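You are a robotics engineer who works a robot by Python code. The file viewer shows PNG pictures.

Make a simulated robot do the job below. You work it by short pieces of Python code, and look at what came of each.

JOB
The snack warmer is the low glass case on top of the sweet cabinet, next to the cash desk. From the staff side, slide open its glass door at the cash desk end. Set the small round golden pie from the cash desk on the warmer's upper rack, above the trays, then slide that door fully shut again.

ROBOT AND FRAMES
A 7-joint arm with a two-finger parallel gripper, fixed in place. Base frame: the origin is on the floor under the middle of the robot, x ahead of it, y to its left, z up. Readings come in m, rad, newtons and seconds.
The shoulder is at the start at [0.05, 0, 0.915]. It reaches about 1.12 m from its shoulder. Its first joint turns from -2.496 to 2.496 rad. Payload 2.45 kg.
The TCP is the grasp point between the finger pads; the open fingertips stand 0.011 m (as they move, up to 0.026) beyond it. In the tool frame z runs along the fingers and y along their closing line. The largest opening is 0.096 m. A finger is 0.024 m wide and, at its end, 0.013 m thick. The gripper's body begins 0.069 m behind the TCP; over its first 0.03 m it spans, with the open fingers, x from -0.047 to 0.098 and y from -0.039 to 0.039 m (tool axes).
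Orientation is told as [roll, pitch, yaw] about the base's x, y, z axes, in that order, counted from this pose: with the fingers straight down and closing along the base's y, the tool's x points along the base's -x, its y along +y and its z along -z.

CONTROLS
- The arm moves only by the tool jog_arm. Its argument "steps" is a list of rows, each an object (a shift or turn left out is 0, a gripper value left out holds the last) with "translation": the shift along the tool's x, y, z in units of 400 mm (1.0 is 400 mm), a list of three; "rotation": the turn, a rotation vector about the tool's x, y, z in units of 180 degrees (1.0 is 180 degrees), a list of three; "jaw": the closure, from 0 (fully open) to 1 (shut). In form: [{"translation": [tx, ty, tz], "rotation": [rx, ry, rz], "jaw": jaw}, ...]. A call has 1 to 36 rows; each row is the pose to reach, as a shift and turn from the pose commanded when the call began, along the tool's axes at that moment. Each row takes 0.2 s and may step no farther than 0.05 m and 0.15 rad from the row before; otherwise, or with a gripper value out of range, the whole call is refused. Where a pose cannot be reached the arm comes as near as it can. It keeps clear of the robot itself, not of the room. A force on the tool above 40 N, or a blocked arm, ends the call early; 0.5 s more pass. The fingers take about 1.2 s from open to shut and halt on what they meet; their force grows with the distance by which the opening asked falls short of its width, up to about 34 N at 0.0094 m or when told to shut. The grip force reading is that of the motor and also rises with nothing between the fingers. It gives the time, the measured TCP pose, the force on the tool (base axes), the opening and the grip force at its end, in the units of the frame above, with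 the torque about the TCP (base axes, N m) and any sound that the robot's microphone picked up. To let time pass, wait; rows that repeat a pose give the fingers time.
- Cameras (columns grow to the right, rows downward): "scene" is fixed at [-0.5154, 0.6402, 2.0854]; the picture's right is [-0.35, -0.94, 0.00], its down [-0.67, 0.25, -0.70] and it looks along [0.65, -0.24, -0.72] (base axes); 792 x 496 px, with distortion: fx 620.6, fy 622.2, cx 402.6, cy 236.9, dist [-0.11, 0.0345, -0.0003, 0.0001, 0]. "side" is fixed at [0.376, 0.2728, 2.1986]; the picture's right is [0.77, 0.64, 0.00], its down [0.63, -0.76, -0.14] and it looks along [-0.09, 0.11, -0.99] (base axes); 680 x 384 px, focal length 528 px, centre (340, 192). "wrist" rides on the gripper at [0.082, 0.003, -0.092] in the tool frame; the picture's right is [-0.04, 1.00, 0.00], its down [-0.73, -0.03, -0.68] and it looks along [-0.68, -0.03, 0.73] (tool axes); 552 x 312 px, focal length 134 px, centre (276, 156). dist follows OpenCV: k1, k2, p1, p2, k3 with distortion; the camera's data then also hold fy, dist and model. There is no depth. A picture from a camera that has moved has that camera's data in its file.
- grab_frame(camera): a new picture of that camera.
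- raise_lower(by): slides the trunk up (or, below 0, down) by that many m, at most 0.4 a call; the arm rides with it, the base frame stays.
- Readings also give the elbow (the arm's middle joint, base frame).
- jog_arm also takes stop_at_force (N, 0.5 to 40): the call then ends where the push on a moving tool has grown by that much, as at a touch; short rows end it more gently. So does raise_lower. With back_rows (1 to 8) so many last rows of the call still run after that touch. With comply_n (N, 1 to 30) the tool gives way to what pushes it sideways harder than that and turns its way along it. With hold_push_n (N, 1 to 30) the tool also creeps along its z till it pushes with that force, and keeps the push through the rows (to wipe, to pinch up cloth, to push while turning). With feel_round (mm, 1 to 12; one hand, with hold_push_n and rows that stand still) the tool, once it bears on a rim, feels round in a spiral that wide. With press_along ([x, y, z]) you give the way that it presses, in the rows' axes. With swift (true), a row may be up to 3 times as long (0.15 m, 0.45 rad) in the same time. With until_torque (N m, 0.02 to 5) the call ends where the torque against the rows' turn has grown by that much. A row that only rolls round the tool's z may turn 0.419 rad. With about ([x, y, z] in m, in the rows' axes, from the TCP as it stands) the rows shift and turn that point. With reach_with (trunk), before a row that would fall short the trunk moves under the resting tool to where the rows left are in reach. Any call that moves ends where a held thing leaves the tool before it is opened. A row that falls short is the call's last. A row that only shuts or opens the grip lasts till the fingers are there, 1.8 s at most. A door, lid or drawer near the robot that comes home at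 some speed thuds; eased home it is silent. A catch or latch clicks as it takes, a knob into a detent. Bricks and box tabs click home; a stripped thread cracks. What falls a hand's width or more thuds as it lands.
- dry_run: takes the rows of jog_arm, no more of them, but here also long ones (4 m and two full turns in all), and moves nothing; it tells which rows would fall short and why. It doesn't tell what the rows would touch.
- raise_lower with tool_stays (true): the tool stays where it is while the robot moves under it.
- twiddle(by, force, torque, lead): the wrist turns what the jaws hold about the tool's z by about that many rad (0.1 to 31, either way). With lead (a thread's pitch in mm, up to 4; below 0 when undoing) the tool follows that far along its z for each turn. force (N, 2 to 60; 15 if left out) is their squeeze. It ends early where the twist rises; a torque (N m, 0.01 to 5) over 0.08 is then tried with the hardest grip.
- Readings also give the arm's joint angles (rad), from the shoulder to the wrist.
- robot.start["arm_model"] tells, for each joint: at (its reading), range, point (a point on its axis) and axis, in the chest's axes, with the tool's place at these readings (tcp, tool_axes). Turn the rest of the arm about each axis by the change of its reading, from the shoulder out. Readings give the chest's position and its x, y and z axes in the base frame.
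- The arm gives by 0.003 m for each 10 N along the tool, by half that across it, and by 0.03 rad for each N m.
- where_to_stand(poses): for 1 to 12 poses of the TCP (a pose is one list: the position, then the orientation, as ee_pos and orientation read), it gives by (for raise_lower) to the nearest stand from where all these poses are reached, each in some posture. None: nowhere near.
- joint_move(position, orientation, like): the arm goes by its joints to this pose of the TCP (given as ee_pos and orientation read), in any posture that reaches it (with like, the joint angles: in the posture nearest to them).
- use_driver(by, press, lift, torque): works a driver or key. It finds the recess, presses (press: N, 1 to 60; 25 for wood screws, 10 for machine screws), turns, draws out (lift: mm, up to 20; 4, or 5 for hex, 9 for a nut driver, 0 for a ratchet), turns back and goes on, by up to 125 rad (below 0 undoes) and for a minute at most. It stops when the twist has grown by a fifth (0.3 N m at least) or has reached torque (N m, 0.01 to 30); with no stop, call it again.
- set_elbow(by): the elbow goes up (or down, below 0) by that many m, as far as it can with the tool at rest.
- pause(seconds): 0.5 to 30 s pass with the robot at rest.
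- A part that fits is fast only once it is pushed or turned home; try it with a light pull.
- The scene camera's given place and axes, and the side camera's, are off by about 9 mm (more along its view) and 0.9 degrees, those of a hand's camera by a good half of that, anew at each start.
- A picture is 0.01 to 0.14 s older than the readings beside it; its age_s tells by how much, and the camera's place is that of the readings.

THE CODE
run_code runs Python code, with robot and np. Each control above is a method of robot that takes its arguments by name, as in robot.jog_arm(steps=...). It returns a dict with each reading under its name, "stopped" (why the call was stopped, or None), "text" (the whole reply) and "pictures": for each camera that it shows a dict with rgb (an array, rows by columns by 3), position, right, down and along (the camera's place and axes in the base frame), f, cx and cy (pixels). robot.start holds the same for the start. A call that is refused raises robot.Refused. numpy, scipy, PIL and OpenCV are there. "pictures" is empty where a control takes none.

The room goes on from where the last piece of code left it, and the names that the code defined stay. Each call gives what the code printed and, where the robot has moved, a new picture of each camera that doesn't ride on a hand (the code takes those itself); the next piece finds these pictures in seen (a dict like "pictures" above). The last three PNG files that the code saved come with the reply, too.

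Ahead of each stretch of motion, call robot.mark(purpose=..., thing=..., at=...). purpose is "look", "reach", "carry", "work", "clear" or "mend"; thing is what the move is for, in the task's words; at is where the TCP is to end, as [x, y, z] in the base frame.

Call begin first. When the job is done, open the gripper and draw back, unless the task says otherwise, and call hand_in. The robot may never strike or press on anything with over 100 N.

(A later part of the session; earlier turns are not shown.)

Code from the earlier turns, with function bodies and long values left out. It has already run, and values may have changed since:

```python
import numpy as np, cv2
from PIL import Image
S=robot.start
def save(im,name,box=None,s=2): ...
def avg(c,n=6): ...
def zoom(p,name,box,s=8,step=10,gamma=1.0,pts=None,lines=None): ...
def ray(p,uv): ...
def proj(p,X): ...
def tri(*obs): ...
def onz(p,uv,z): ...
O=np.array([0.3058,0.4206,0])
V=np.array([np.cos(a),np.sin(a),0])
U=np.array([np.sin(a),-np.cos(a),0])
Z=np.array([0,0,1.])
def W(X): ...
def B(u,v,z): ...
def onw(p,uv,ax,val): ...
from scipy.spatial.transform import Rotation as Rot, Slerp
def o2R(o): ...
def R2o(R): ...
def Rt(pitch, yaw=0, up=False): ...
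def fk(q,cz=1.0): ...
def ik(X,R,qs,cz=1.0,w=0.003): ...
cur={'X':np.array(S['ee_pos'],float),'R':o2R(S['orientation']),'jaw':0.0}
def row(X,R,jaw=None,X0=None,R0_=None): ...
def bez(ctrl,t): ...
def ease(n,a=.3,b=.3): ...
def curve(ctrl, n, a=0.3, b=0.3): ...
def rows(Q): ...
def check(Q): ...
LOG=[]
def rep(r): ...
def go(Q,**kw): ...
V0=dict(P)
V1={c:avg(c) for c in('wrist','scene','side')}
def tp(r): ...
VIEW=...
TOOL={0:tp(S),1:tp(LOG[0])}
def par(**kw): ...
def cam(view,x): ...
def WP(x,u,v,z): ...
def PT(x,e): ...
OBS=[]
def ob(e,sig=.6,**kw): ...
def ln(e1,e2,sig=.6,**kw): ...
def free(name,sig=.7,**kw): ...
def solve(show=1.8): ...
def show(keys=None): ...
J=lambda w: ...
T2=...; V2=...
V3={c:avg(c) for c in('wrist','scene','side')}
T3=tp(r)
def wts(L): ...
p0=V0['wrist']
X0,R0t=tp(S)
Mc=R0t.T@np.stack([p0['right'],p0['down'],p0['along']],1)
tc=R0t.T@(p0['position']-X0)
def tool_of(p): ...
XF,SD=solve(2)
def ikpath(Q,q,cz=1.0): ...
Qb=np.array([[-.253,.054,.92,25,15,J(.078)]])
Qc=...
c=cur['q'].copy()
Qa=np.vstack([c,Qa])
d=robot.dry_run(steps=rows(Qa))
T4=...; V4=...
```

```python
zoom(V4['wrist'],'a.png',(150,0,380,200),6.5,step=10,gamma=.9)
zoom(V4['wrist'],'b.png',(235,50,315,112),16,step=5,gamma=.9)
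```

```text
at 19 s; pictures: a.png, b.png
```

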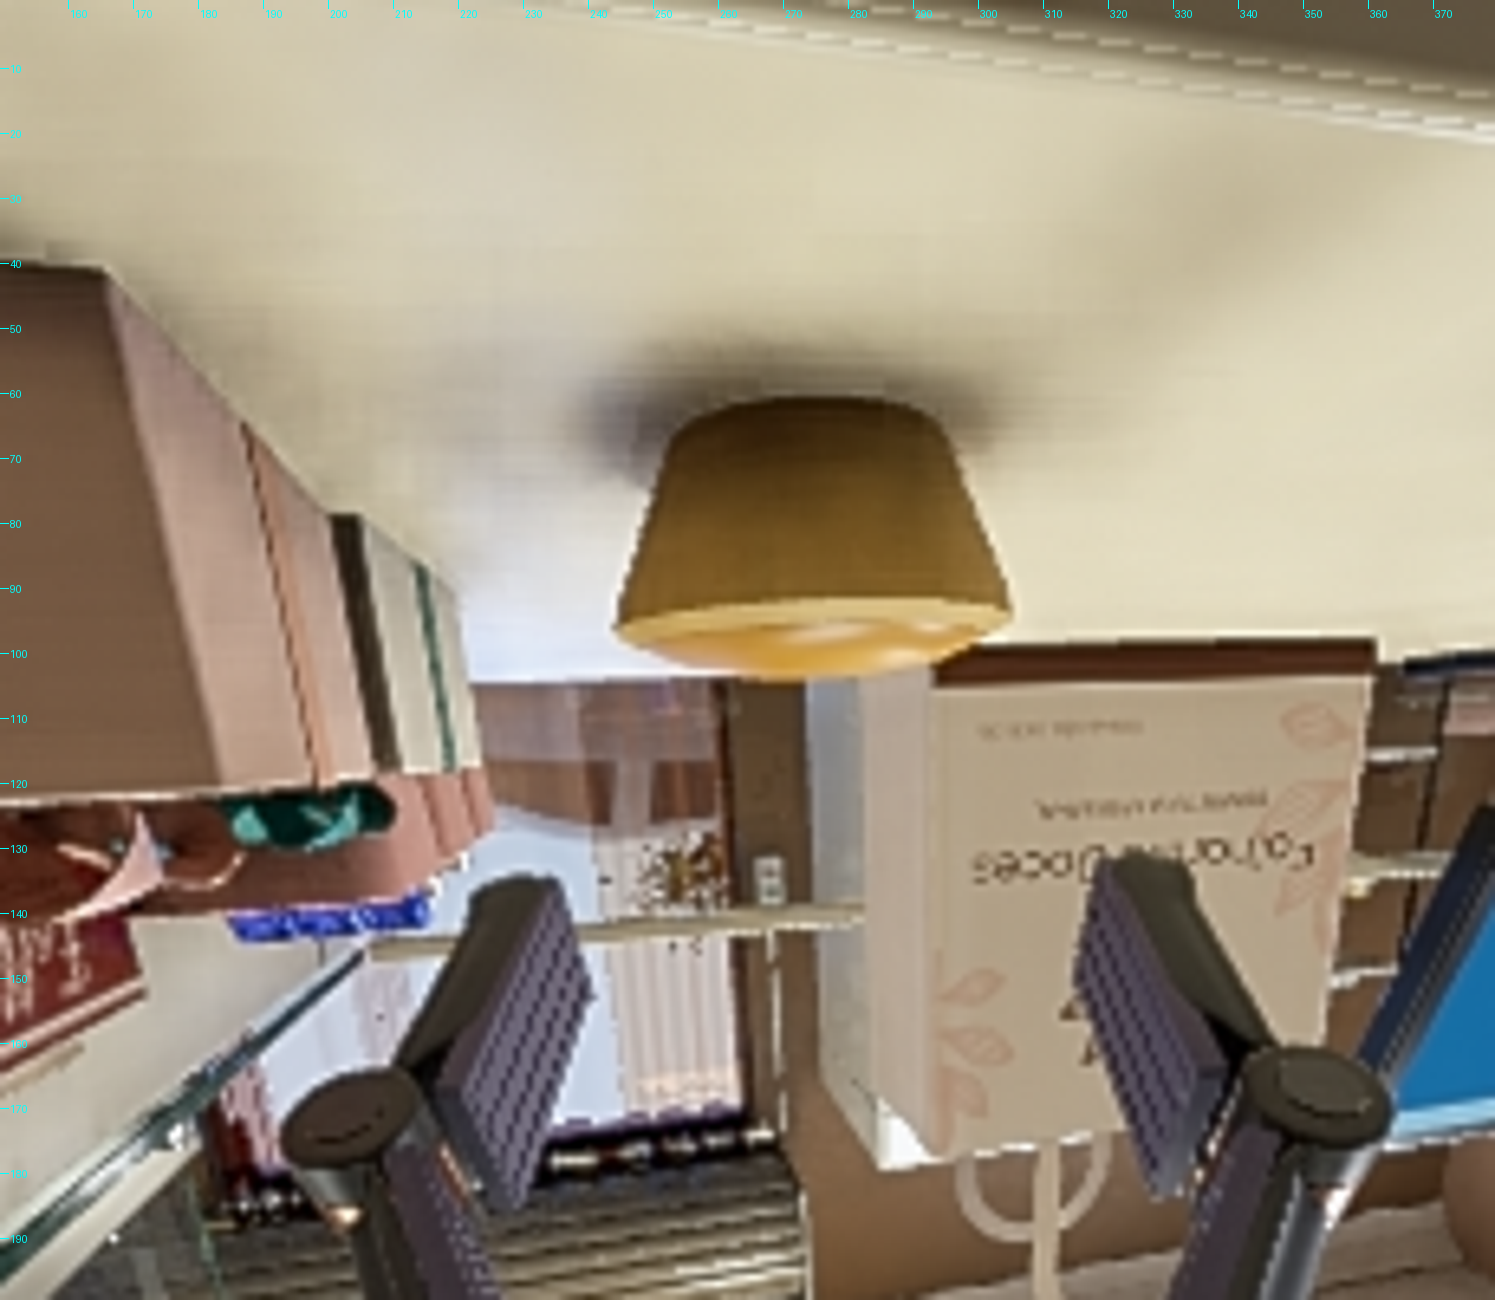

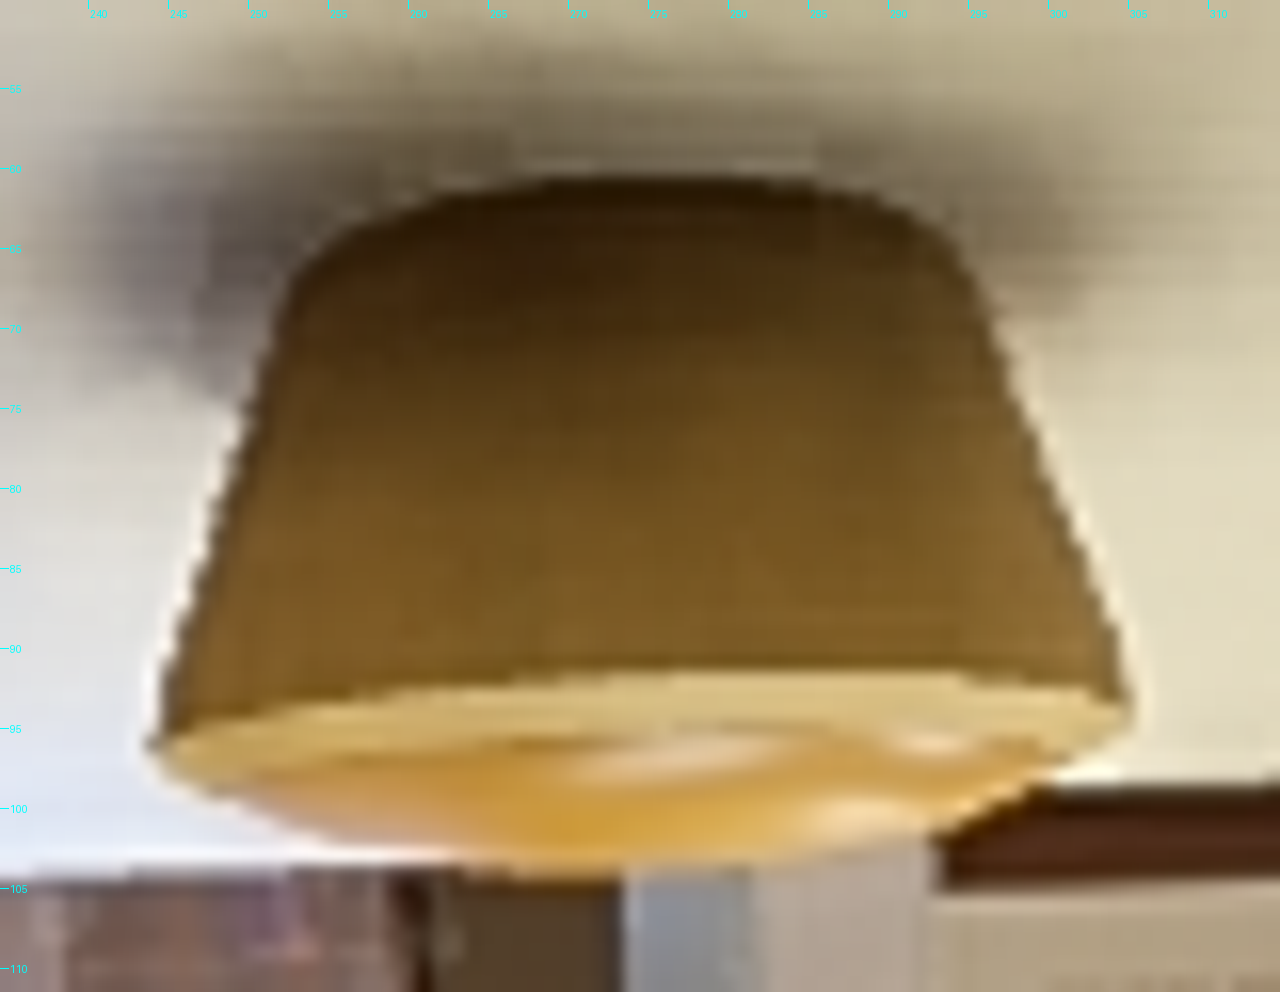

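```python
X4=(T4[0]+np.array(LOG[-1]['ee_pos'])+cur['X'])/3
V4w=dict(V4['wrist']); V4w['position']=V4w['position']+X4-T4[0]
VIEW['w4']=('wrist',V4w,None); TOOL[4]=(X4,T4[1])
par(ky4=.052,kz4=-.028,tz4=.018,ty4=(.0398,.001),pr=.03,pb=.021,pd=.008)
ob((4,'kx','ky4','kz4'),w4=(352,168)); ob((4,'kx','-ky4','kz4'),w4=(202.7,171.5))
ob((4,'-kx','-ky4','kz4'),sd=(355,113.5)); ob((4,'-kx','ky4','kz4'),1,sd=(338.5,73.8),sc=(305.5,423))
ob((4,'tx','ty4','tz4'),w4=(319.5,131.8)); ob((4,'tx','-ty4','tz4'),w4=(234.7,134.7))
ob((4,'bx','by','bz0'),1,sd=(331.3,85.5),sc=(325,394.5)); ob((4,'bx','-by','bz0'),1,sd=(335.7,97),sc=(330,381)); ob((4,'bx','by','bz1'),1,sd=(319,88.5),sc=(339,393.5)); ob((4,'bx','-by','bz1'),1,sd=(323.5,100),sc=(343,379.5))
ob(('f','pinkA_u','pinkA_v','pinkA_z'),w4=(183.3,121.5)); ob(('f','pinkA_u','pinkA_v','desk_z'),w4=(165.7,40.8),sc=(326.7,397.3))
ob(('f','pinkC_u','pinkC_v','pinkC_z'),w4=(206.5,119.3)); ob(('f','pinkC_u','pinkC_v','desk_z'),w4=(200,79))
ob(('f','tealA_u','tealA_v','tealA_z'),w4=(223,117.5))
ln(('f','desk_u','desk_v','desk_z'),('f','desk_u-.4','desk_v-.4*yaw','desk_z'),1.2,w4=[(290,3.5),(370,14)],sd=[(333,66),(338.5,125)],sc=[(316,449)])
# pie: rim and base extremes across the hand camera's view
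cu,su=np.cos(np.radians(14)),np.sin(np.radians(14))
for sgn,a_,b_ in((1,(243.8,96.2),(252.3,68)),(-1,(305.3,94),(294.8,66.3))):
    ob(('f',f'pie_u+{sgn}*pr*{cu}*.975+pr*.22*{su}',f'pie_v+{sgn}*pr*{su}*.975-pr*.22*{cu}','pie_z'),.5,w4=a_)
    ob(('f',f'pie_u+{sgn}*pb*{cu}*.98+pb*.16*{su}',f'pie_v+{sgn}*pb*{su}*.98-pb*.16*{cu}','desk_z'),1,w4=b_)
ob(('f',f'pie_u+pr*{su}',f'pie_v-pr*{cu}','pie_z'),.6,w4=(274.5,91.5)); ob(('f',f'pie_u+pb*{su}',f'pie_v-pb*{cu}','desk_z'),.6,w4=(273,60.5)); ob(('f','pie_u','pie_v','pie_z+pd'),1,w4=(274.5,104))
ob(('f','pie_u-pr*.1','pie_v-pr','pie_z'),sd=(355.3,96.5)); ob(('f','pie_u+pr*.1','pie_v+pr','pie_z'),sd=(380.3,96.5))
XF,SD=solve(2.2); show('ou ov yaw zu rk ku1 kdu kv0 kv1 pie_u pie_v pie_z pr pb pd desk_z desk_v pinkA_u pinkA_v pinkA_z pinkC_u ky4 kz4 tz4 ty4')
def tl(X,k=4): return TOOL[k][1].T@(X-TOOL[k][0])
print('lever',tl(tri((cam('sc',XF),(311.5,429)),(cam('w4',XF),(354,183)))[0]), tl(onz(cam('sd',XF),(351,120.5),.985)))
print('cam box',[tl(onw(cam('sc',XF),q,0,-.235)@np.array([U,V,Z])+O) for q in[(363,429),(373,432),(376,425),(366,423)]])
```

```text
res (1, 'tx', 'ty1+.005', 'tz1') sc [394.5 243.5] [ 1.625 -2.256]
res (2, '-kx', 'ky2', 'kz2') sc [386. 225.] [ 0.81  -1.452]
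lres ('w', 0, 0, 'zt') w2 [  5.  225.3] 1.61
cost 83.99358755411815 478
ou 0.0039±0.0006; ov -0.0013±0.0006; yaw -0.0065±0.0017; zu 1.3481±0.0008; rk 1.2160±0.0006; ku1 0.0792±0.0009; kdu 0.0700±0.0003; kv0 0.0598±0.0009; kv1 0.1529±0.0007; pie_u -0.2534±0.0004; pie_v 0.0532±0.0011; pie_z 0.9259±0.0006; pr 0.0312±0.0004; pb 0.0208±0.0007; pd 0.0077±0.0010; desk_z 0.9010±0.0007; desk_v -0.0284±0.0009; pinkA_u -0.1799±0.0005; pinkA_v 0.0111±0.0011; pinkA_z 0.9461±0.0006; pinkC_u -0.1752±0.0007; ky4 0.0522±0.0006; kz4 -0.0291±0.0008; tz4 0.0167±0.0011; ty4 0.0402±0.0004
lever [ 0.003  0.056 -0.035] [ 0.009 -0.059 -0.034]
cam box [array([ 0.077,  0.022, -0.103]), array([ 0.081,  0.028, -0.125]), array([ 0.052,  0.03 , -0.147]), array([ 0.052,  0.024, -0.124])]
at 19 s; pictures: none, as the robot has not moved
```

```python
cur['X']=X4.copy(); c=cur['q'].copy(); c[:3]=W(X4)
G=np.array([XF['pie_u'],XF['pie_v'],.9265,25,13,c[5]])
Qg=curve([c,(c+G)/2+[0,-.002,0,0,0,0],G],7,.35,.5); Qg[:,5]=c[5]
RU=W(WP(XF,XF['ku1']+XF['kdu'],XF['kv0'],XF['rk'])); print('T junction',RU.round(4).tolist())
def carry(G,n=18):
    j=G[5]
    return curve([G,[-.25,.05,1.10,25,18,j],[-.15,-.06,1.30,25,25,j],[-.05,-.13,1.29,25,15,j],[.15,-.12,1.27,25,0,j],[RU[0],-.02,1.258,25,0,j]],n)
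Qc=carry(G); Qp=np.array([[RU[0],.07,1.255,25,0,G[5]],[RU[0],.07,1.24,25,0,G[5]],[RU[0],-.06,1.26,25,0,G[5]],[.28,-.06,1.26,25,0,G[5]],[.28,-.03,1.252,24,0,G[5]],[.15,-.03,1.252,24,0,G[5]],[.04,-.03,1.252,24,0,G[5]]])
print(robot.dry_run(steps=rows(np.vstack([Qg,Qc,Qp])))['text'])
print(ikpath(np.vstack([Qg,Qc,Qp]),np.array(LOG[-1]['joint angles'])))
```

```text
T junction [0.1535, 0.0576, 1.216]
every row is in reach
[[-1.818  0.256  0.275  0.58  -2.646  0.44   2.782  0.   ]
 [-1.819  0.264  0.277  0.573 -2.652  0.437  2.786  0.   ]
 [-1.822  0.275  0.278  0.562 -2.659  0.433  2.792  0.   ]
 [-1.825  0.287  0.28   0.551 -2.664  0.427  2.797  0.   ]
 [-1.828  0.296  0.281  0.541 -2.667  0.422  2.801  0.   ]
 [-1.831  0.303  0.282  0.533 -2.669  0.417  2.804  0.   ]
 [-1.831  0.306  0.282  0.53  -2.669  0.415  2.805  0.   ]
 [-1.826  0.3    0.28   0.534 -2.667  0.415  2.796  0.   ]
 [-1.812  0.282  0.275  0.543 -2.658  0.413  2.773  0.   ]
 [-1.79   0.254  0.266  0.559 -2.642  0.41   2.74   0.   ]
 [-1.767  0.217  0.254  0.579 -2.616  0.404  2.703  0.   ]
 [-1.746  0.175  0.241  0.6   -2.577  0.396  2.664  0.   ]
 [-1.729  0.131  0.225  0.621 -2.525  0.383  2.627  0.   ]
 [-1.718  0.087  0.206  0.639 -2.46   0.368  2.591  0.   ]
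 [-1.741  0.029  0.272  0.646 -2.348  0.376  2.372  0.   ]
 [-1.76  -0.037  0.363  0.646 -2.215  0.403  2.093  0.   ]
 [-1.746 -0.101  0.448  0.646 -2.108  0.442  1.854  0.   ]
 [-1.666 -0.168  0.594  0.646 -2.083  0.51   1.577  0.   ]
 [-1.56  -0.208  0.628  0.646 -2.014  0.522  1.462  0.003]
 [-1.415 -0.227  0.628  0.646 -1.951  0.502  1.396  0.004]
 [-1.239 -0.225  0.628  0.646 -1.936  0.466  1.345  0.004]
 [-1.09  -0.203  0.628  0.646 -1.982  0.428  1.33   0.001]
 [-1.026 -0.177  0.628  0.636 -2.038  0.403  1.316  0.   ]
 [-1.022 -0.159  0.628  0.625 -2.076  0.391  1.306  0.   ]
 [-1.028 -0.153  0.627  0.62  -2.088  0.388  1.304  0.   ]
 [-1.171 -0.093  0.608  0.534 -2.134  0.337  1.199  0.   ]
 [-1.138 -0.083  0.628  0.55  -2.208  0.34   1.249  0.   ]
 [-0.985 -0.186  0.628  0.646 -2.015  0.402  1.321  0.   ]
 [-0.598 -0.16   0.624  0.56  -1.639  0.255  0.67   0.   ]
 [-0.649 -0.134  0.628  0.562 -1.799  0.245  0.796  0.   ]
 [-0.994 -0.149  0.628  0.645 -2.147  0.392  1.391  0.   ]
 [-1.418 -0.14   0.619  0.643 -2.195  0.513  1.591  0.   ]]
at 19 s; pictures: scene, side
```

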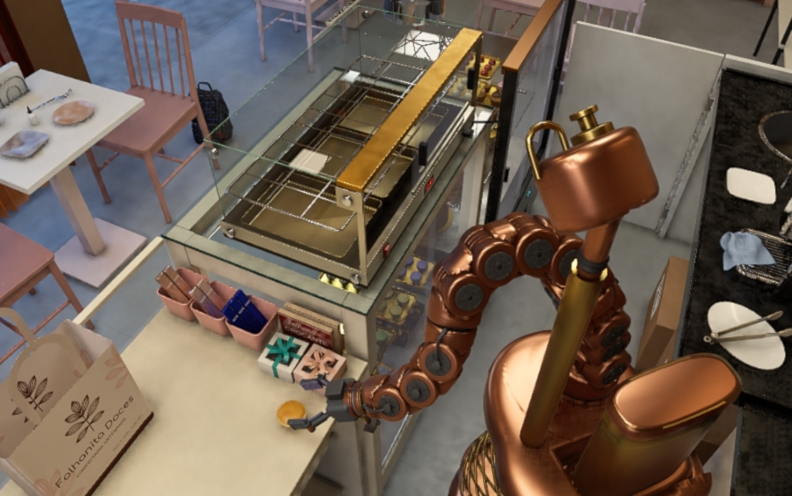

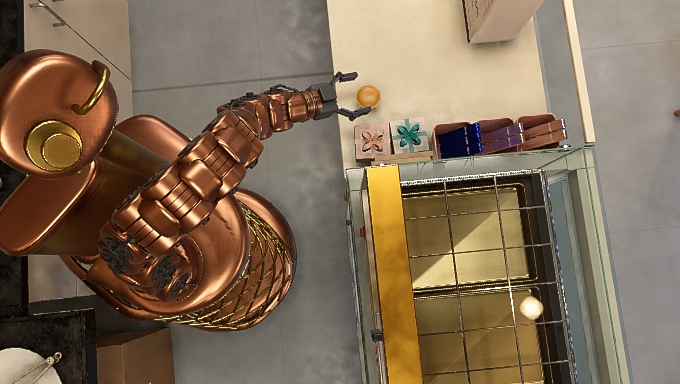

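```python
Qg2=np.vstack([Qg,np.r_[G[:5],J(.059)]]); check(Qg2)
robot.mark(purpose='reach',thing="small round golden pie on the cash desk",at=B(*G[:3]).tolist())
r=go(Qg2); V5={c:avg(c) for c in('wrist','scene','side')}; T5=tool_of(V5['wrist']); print(W(T5[0]).round(4).tolist())
zoom(V5['wrist'],'a.png',(150,60,400,240),6,step=10,gamma=.9)
zoom(V5['side'],'b.png',(290,60,430,160),10,gamma=.9)
zoom(V5['scene'],'c.png',(255,330,415,450),9,gamma=.9)
```

```text
max step 0.012805245270062592 0.007251186936893102
t 21.5 stopped None | W [-0.2539, 0.0543, 0.9266] pitch 25.0 yaw 13.0 roll 0.1 F [-0.279  1.132 -0.1  ] M [0.01, 0.01, -0.01] w 0.0602 gf 2.4
 q [-1.709, 0.22, 0.262, 0.552, -2.615, 0.374, 2.644] elbow [-0.101 -0.194  1.242] chest [-0.0002, 0.0, 0.9999] []
[-0.2524, 0.0553, 0.9251]
at 22 s; pictures: scene, side, a.png, b.png, c.png
```

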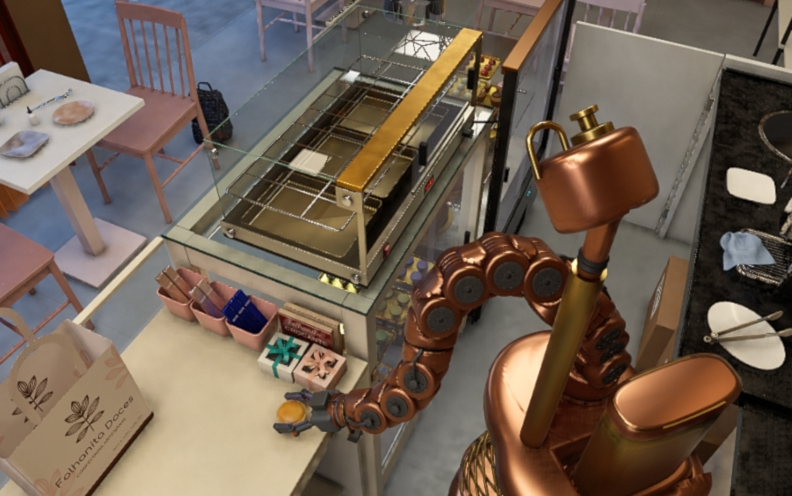

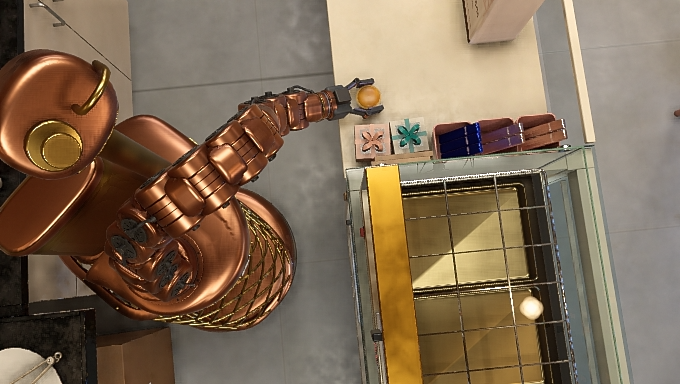

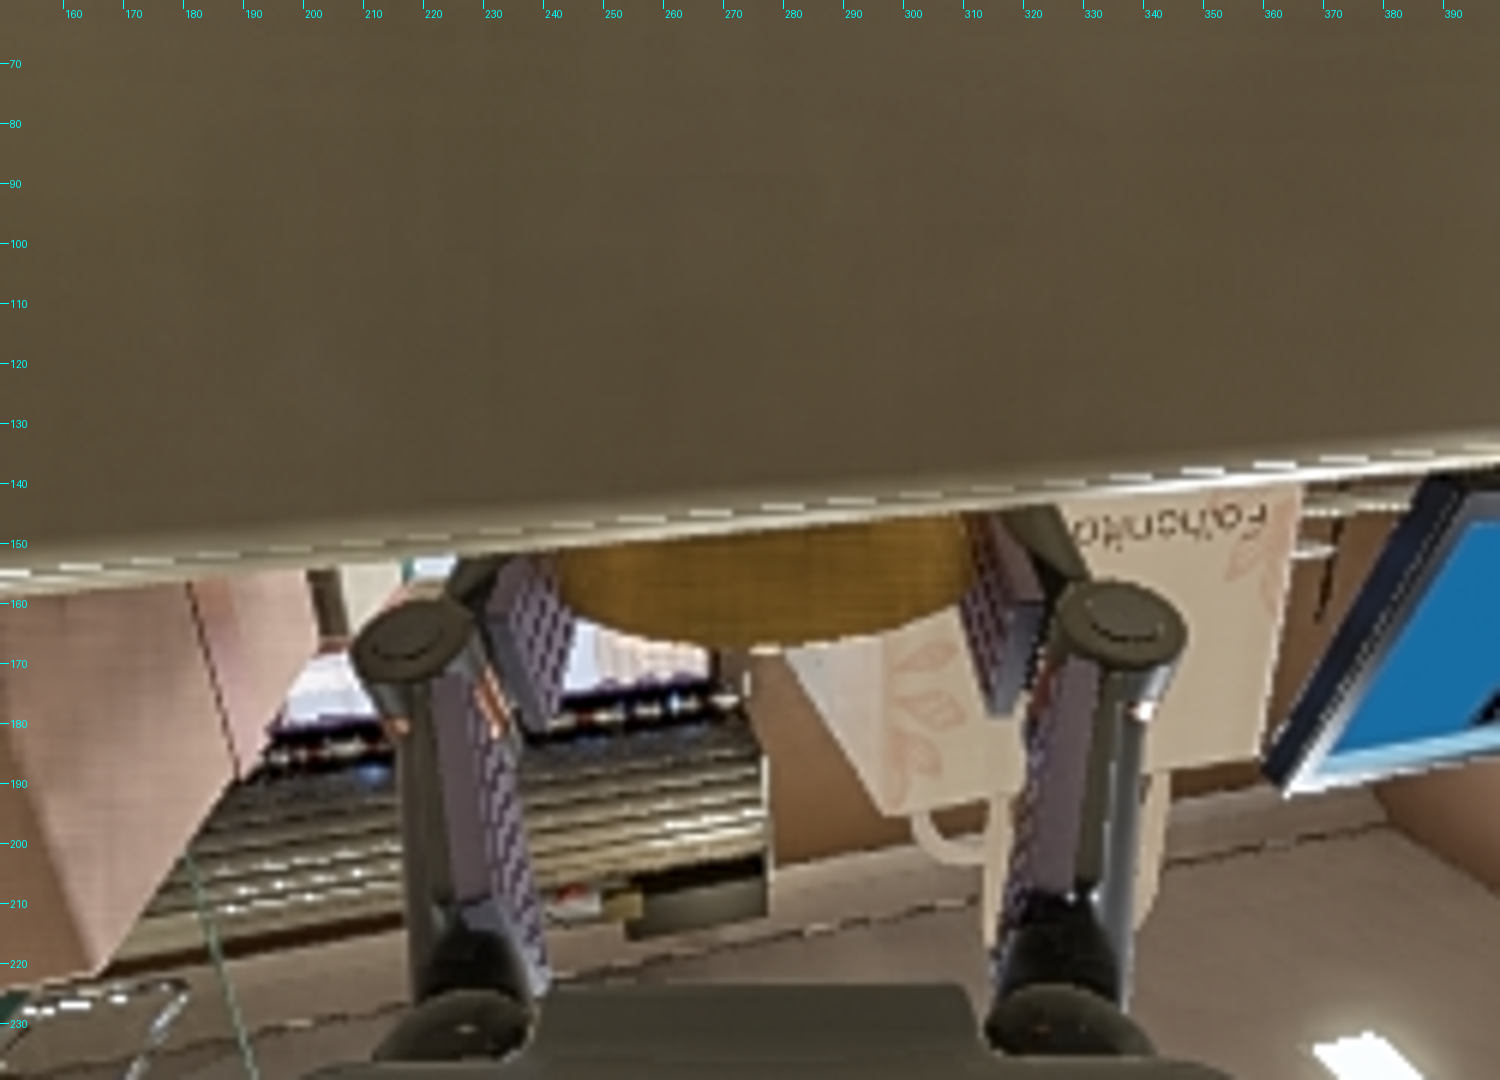

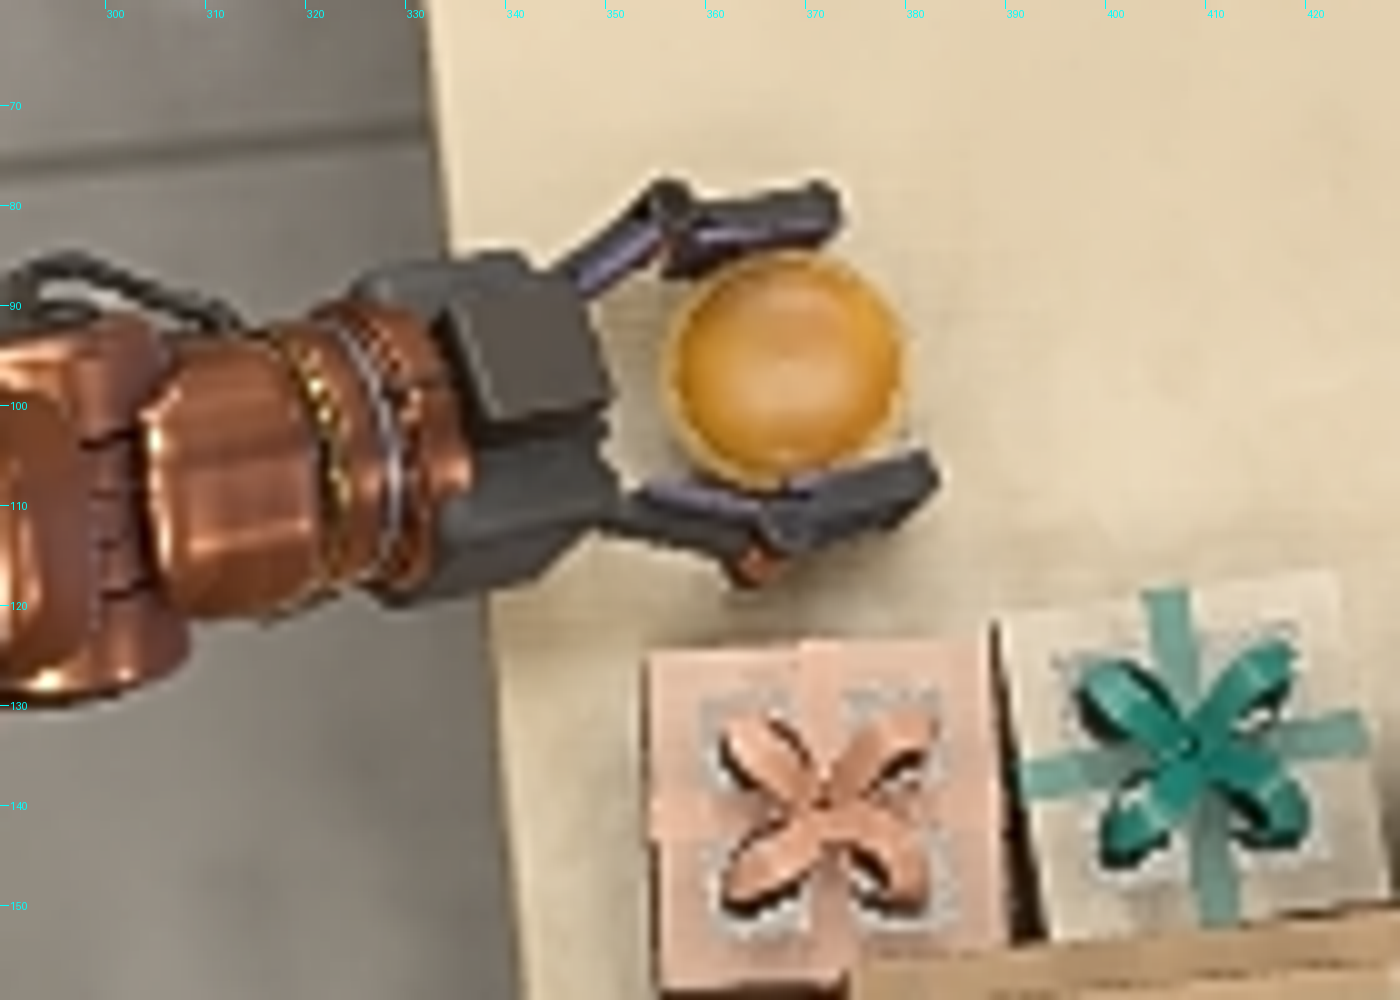

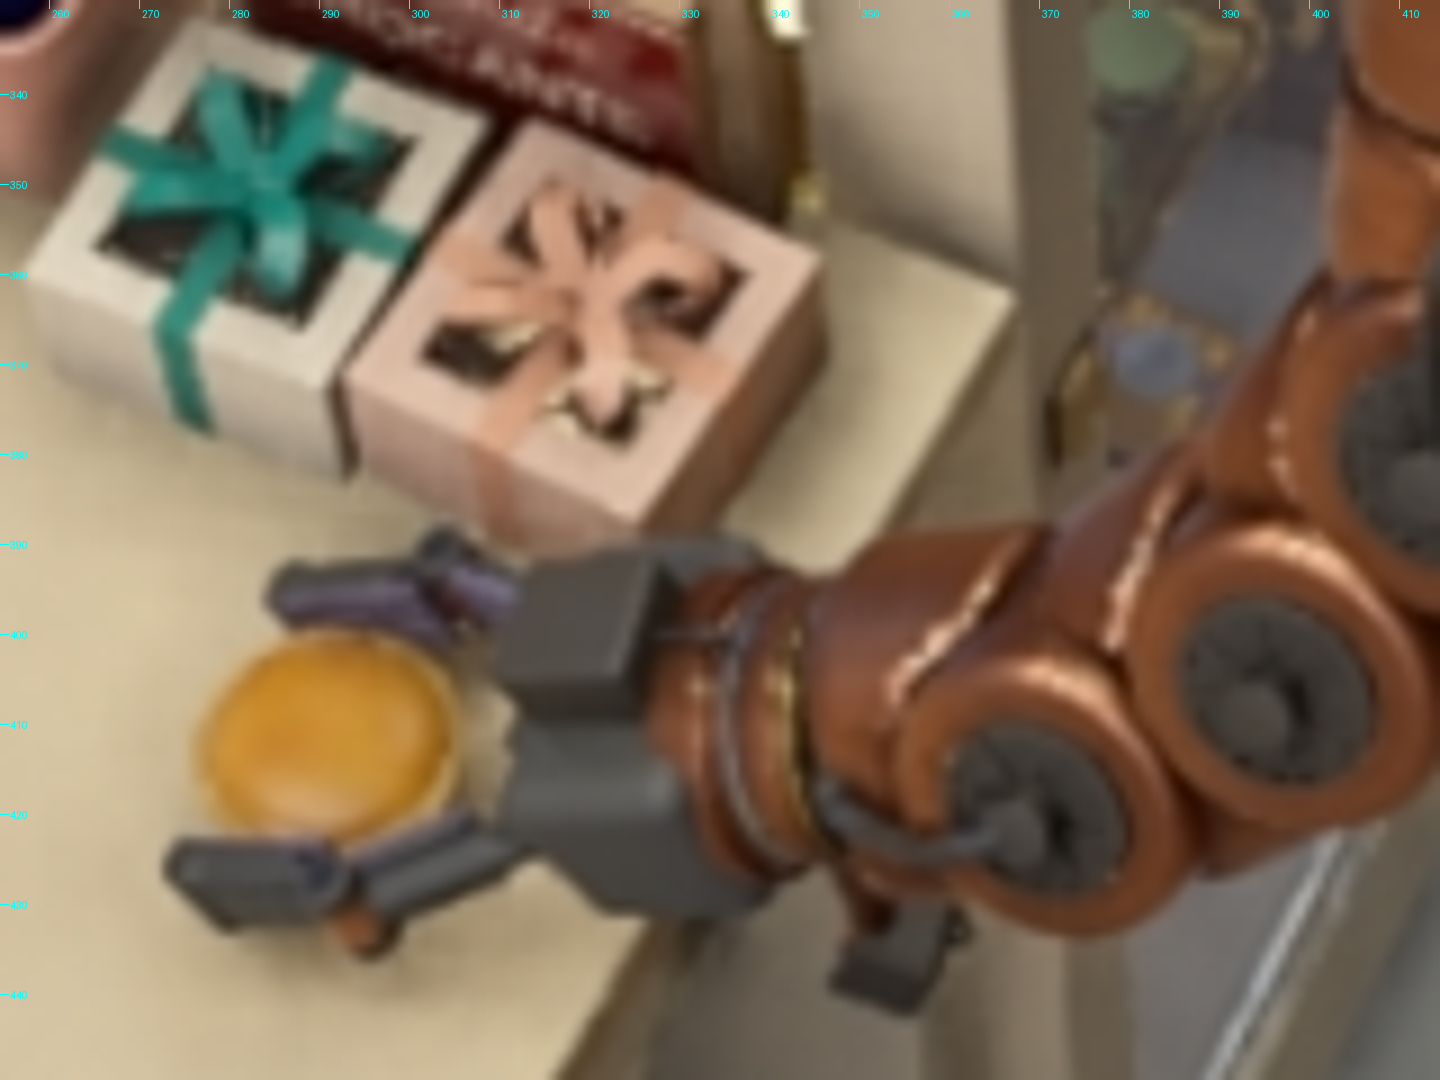

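```python
G2=G.copy(); G2[5]=J(.0558)
robot.mark(purpose='carry',thing="small round golden pie to the warmer's upper rack",at=B(RU[0],-.02,1.258).tolist())
r=go(np.array([G2]))
if r['grasp_force']>6 and r['grip_width']>.056:
    Qc=carry(G2,24); Qc[:,5]=G2[5]; check(Qc)
    d=robot.dry_run(steps=rows(Qc)); print(d['text'])
    if 'every row' in d['text']: r=go(Qc)
V6={c:avg(c) for c in('wrist','scene','side')}; T6=tool_of(V6['wrist']); print(W(T6[0]).round(4).tolist())
zoom(V6['wrist'],'a.png',(150,40,400,240),6,step=10,gamma=.9)
zoom(V6['side'],'b.png',(300,200,480,310),8,gamma=.9)
zoom(V6['scene'],'c.png',(320,130,480,250),9,gamma=.9)
```

```text
t 22.3 stopped None | W [-0.2541, 0.0542, 0.9267] pitch 25.2 yaw 13.0 roll 0.0 F [ 1.691 -1.703  1.1  ] M [0.03, 0.0, 0.0] w 0.0572 gf 4.6
 q [-1.709, 0.22, 0.26, 0.552, -2.613, 0.374, 2.644] elbow [-0.101 -0.194  1.242] chest [-0.0002, -0.0001, 0.9999] []
[-0.2524, 0.0551, 0.9252]
at 22 s; pictures: scene, side, a.png, b.png, c.png
```

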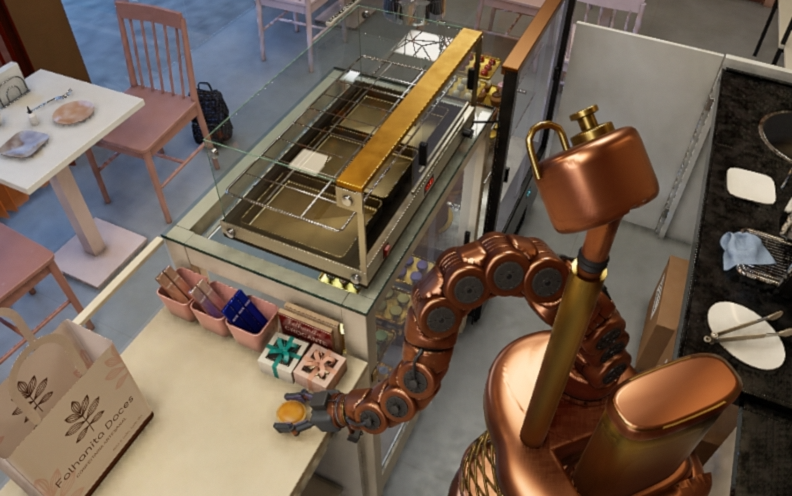

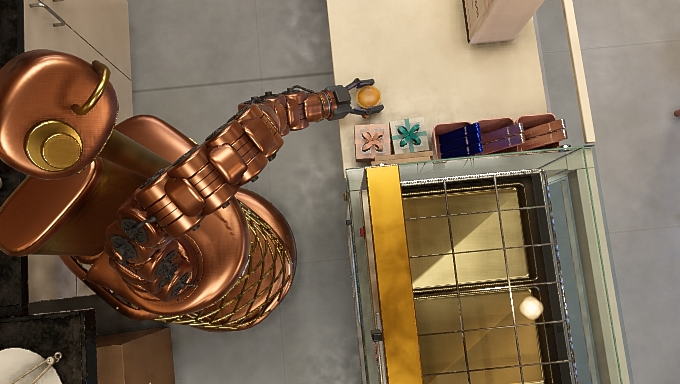

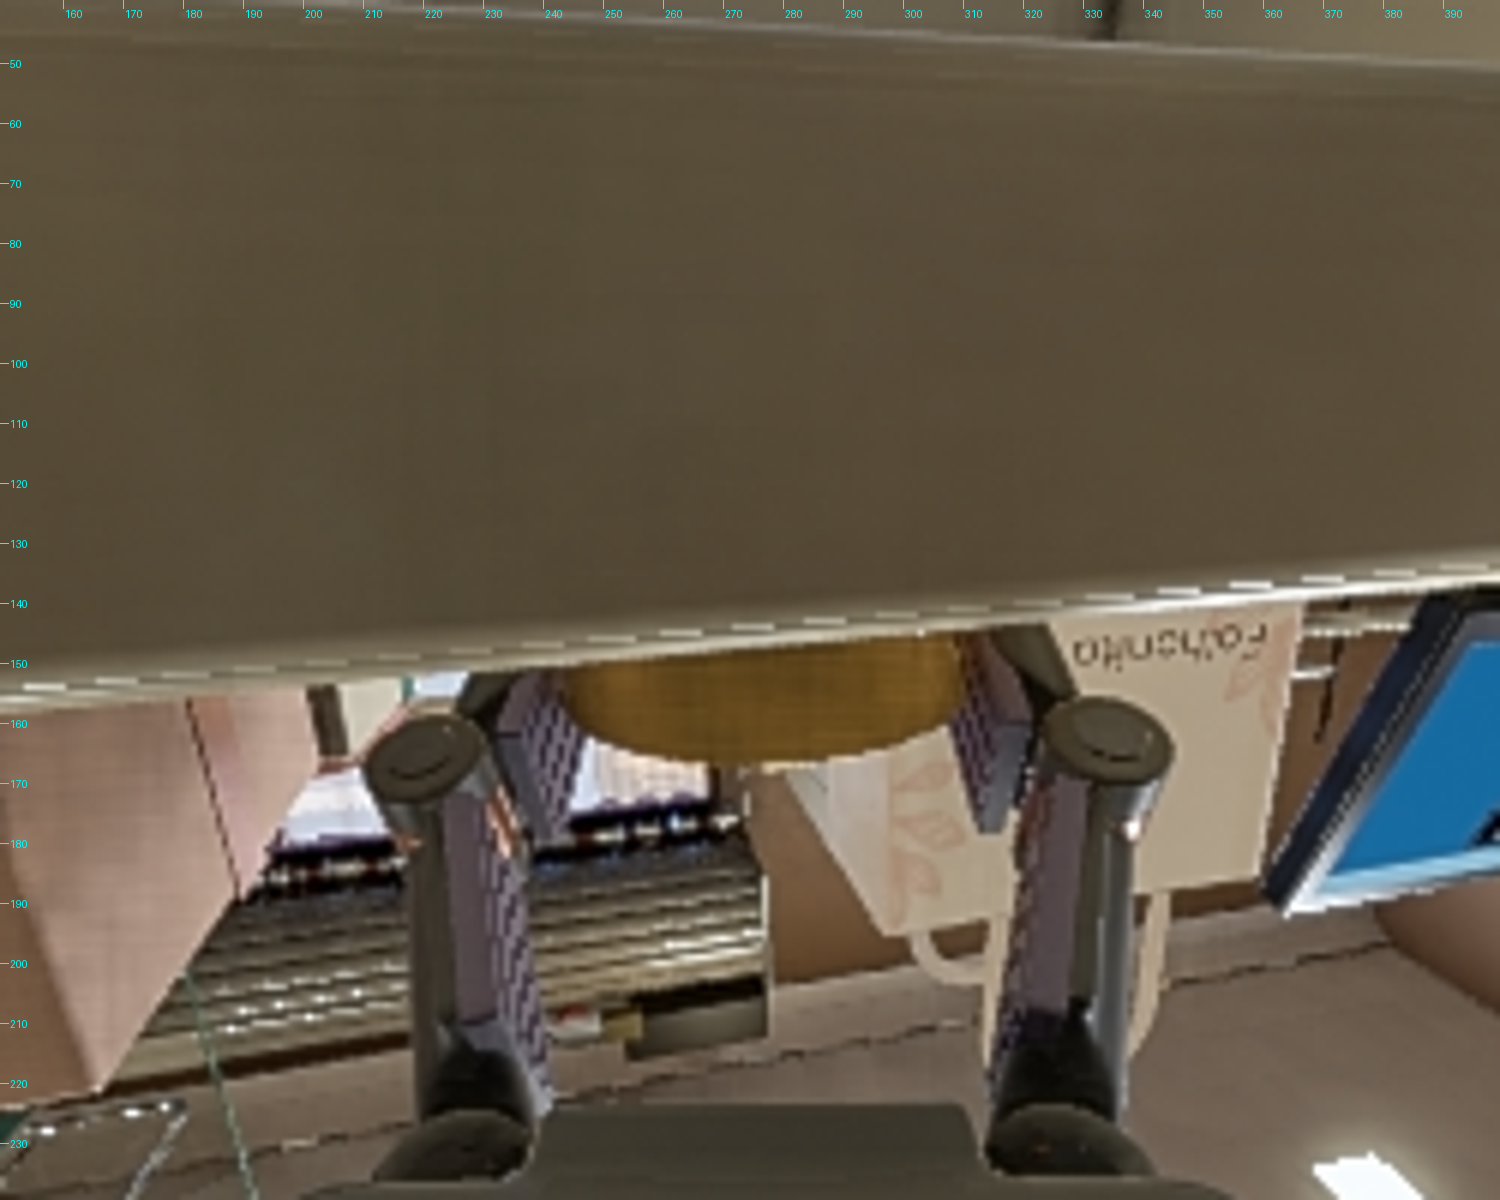

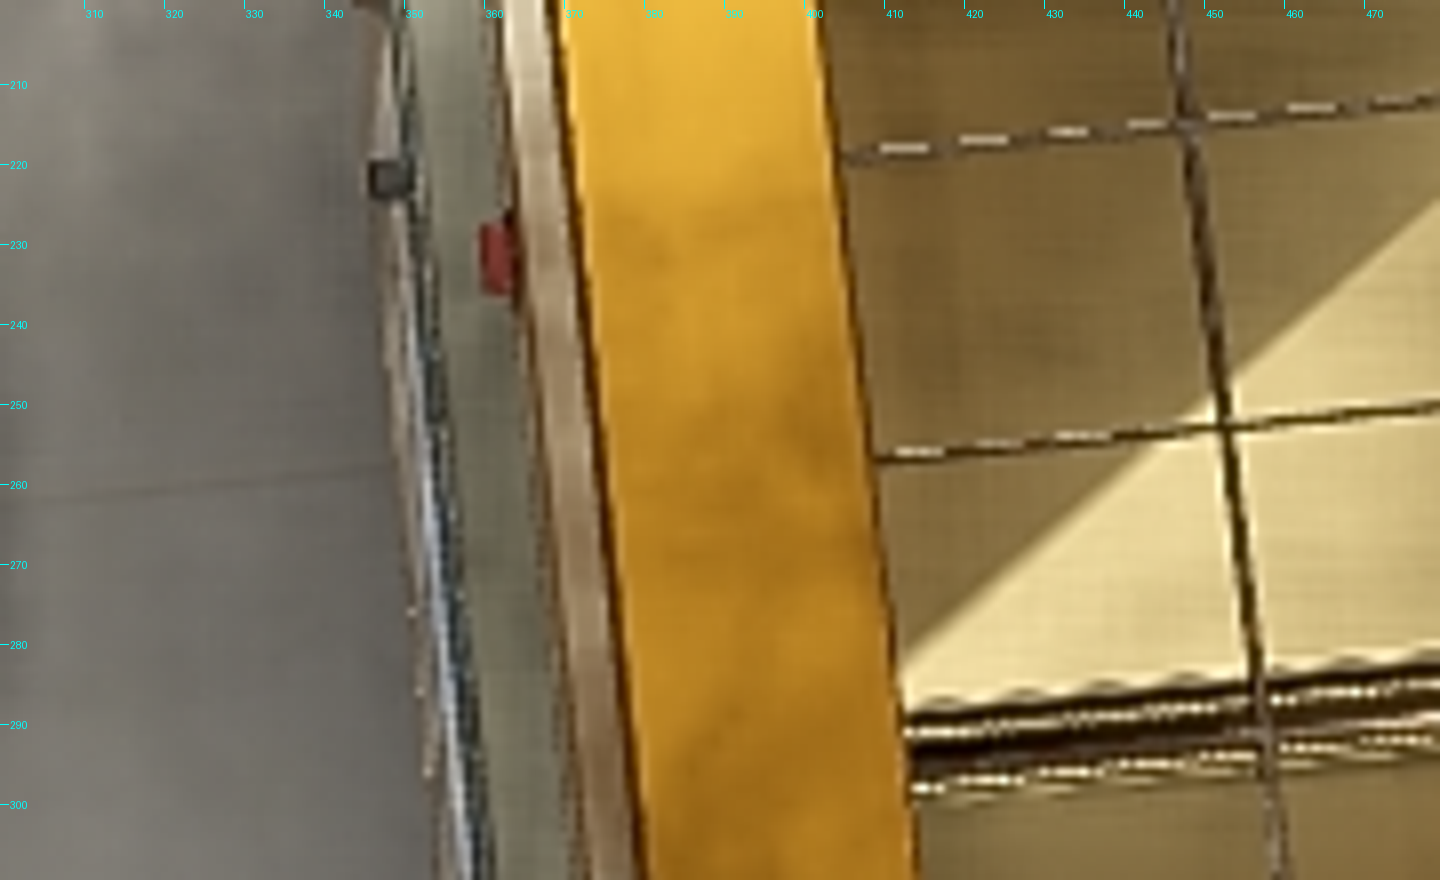

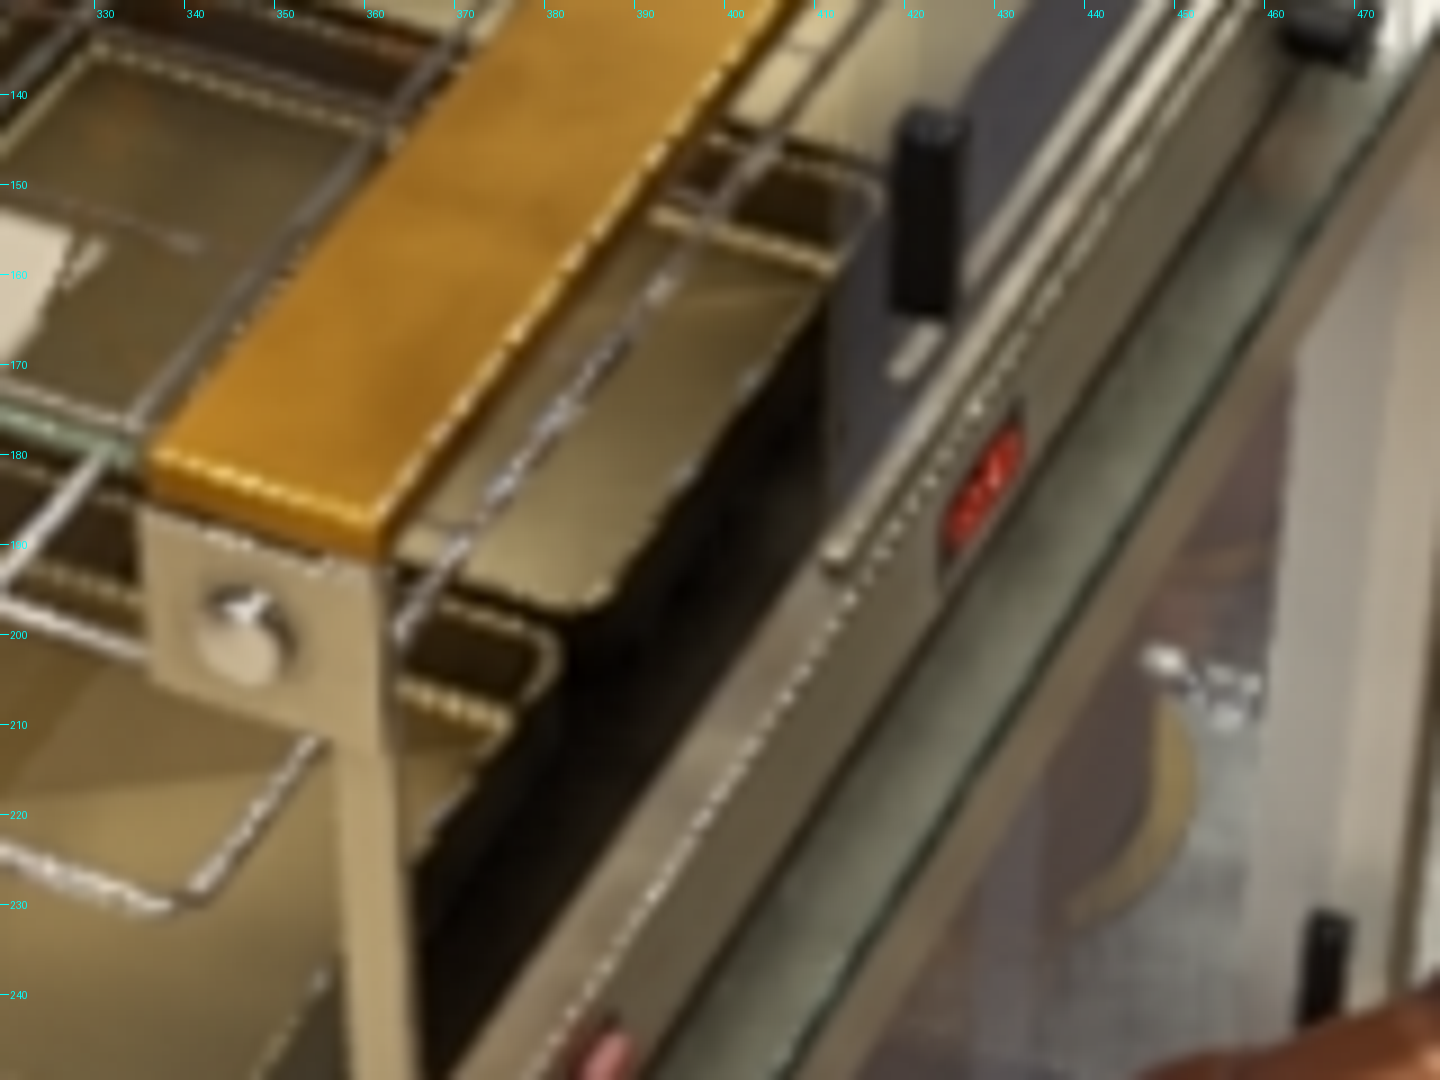

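```python
for i in range(4):
    g=robot.grab_frame(camera='wrist'); print(g.get('t'),g.get('grip_width'),g.get('grasp_force'),g.get('force'))
def pair(pa,pb,name,box,s,step=5):
    zoom(pa,'t1.png',box,s,step);zoom(pb,'t2.png',box,s,step)
    a,b=Image.open('t1.png'),Image.open('t2.png'); im=Image.new('RGB',(a.width,a.height*2)); im.paste(a,(0,0)); im.paste(b,(0,a.height)); im.save(name)
    import os; os.remove('t1.png'); os.remove('t2.png')
pair(V5['wrist'],V6['wrist'],'a.png',(205,135,350,190),10)
pair(V5['side'],V6['side'],'b.png',(335,72,395,122),14)
pair(V5['scene'],V6['scene'],'c.png',(265,385,335,440),13)
```

```text
None None None None
None None None None
None None None None
None None None None
at 22 s; pictures: a.png, b.png, c.png
```

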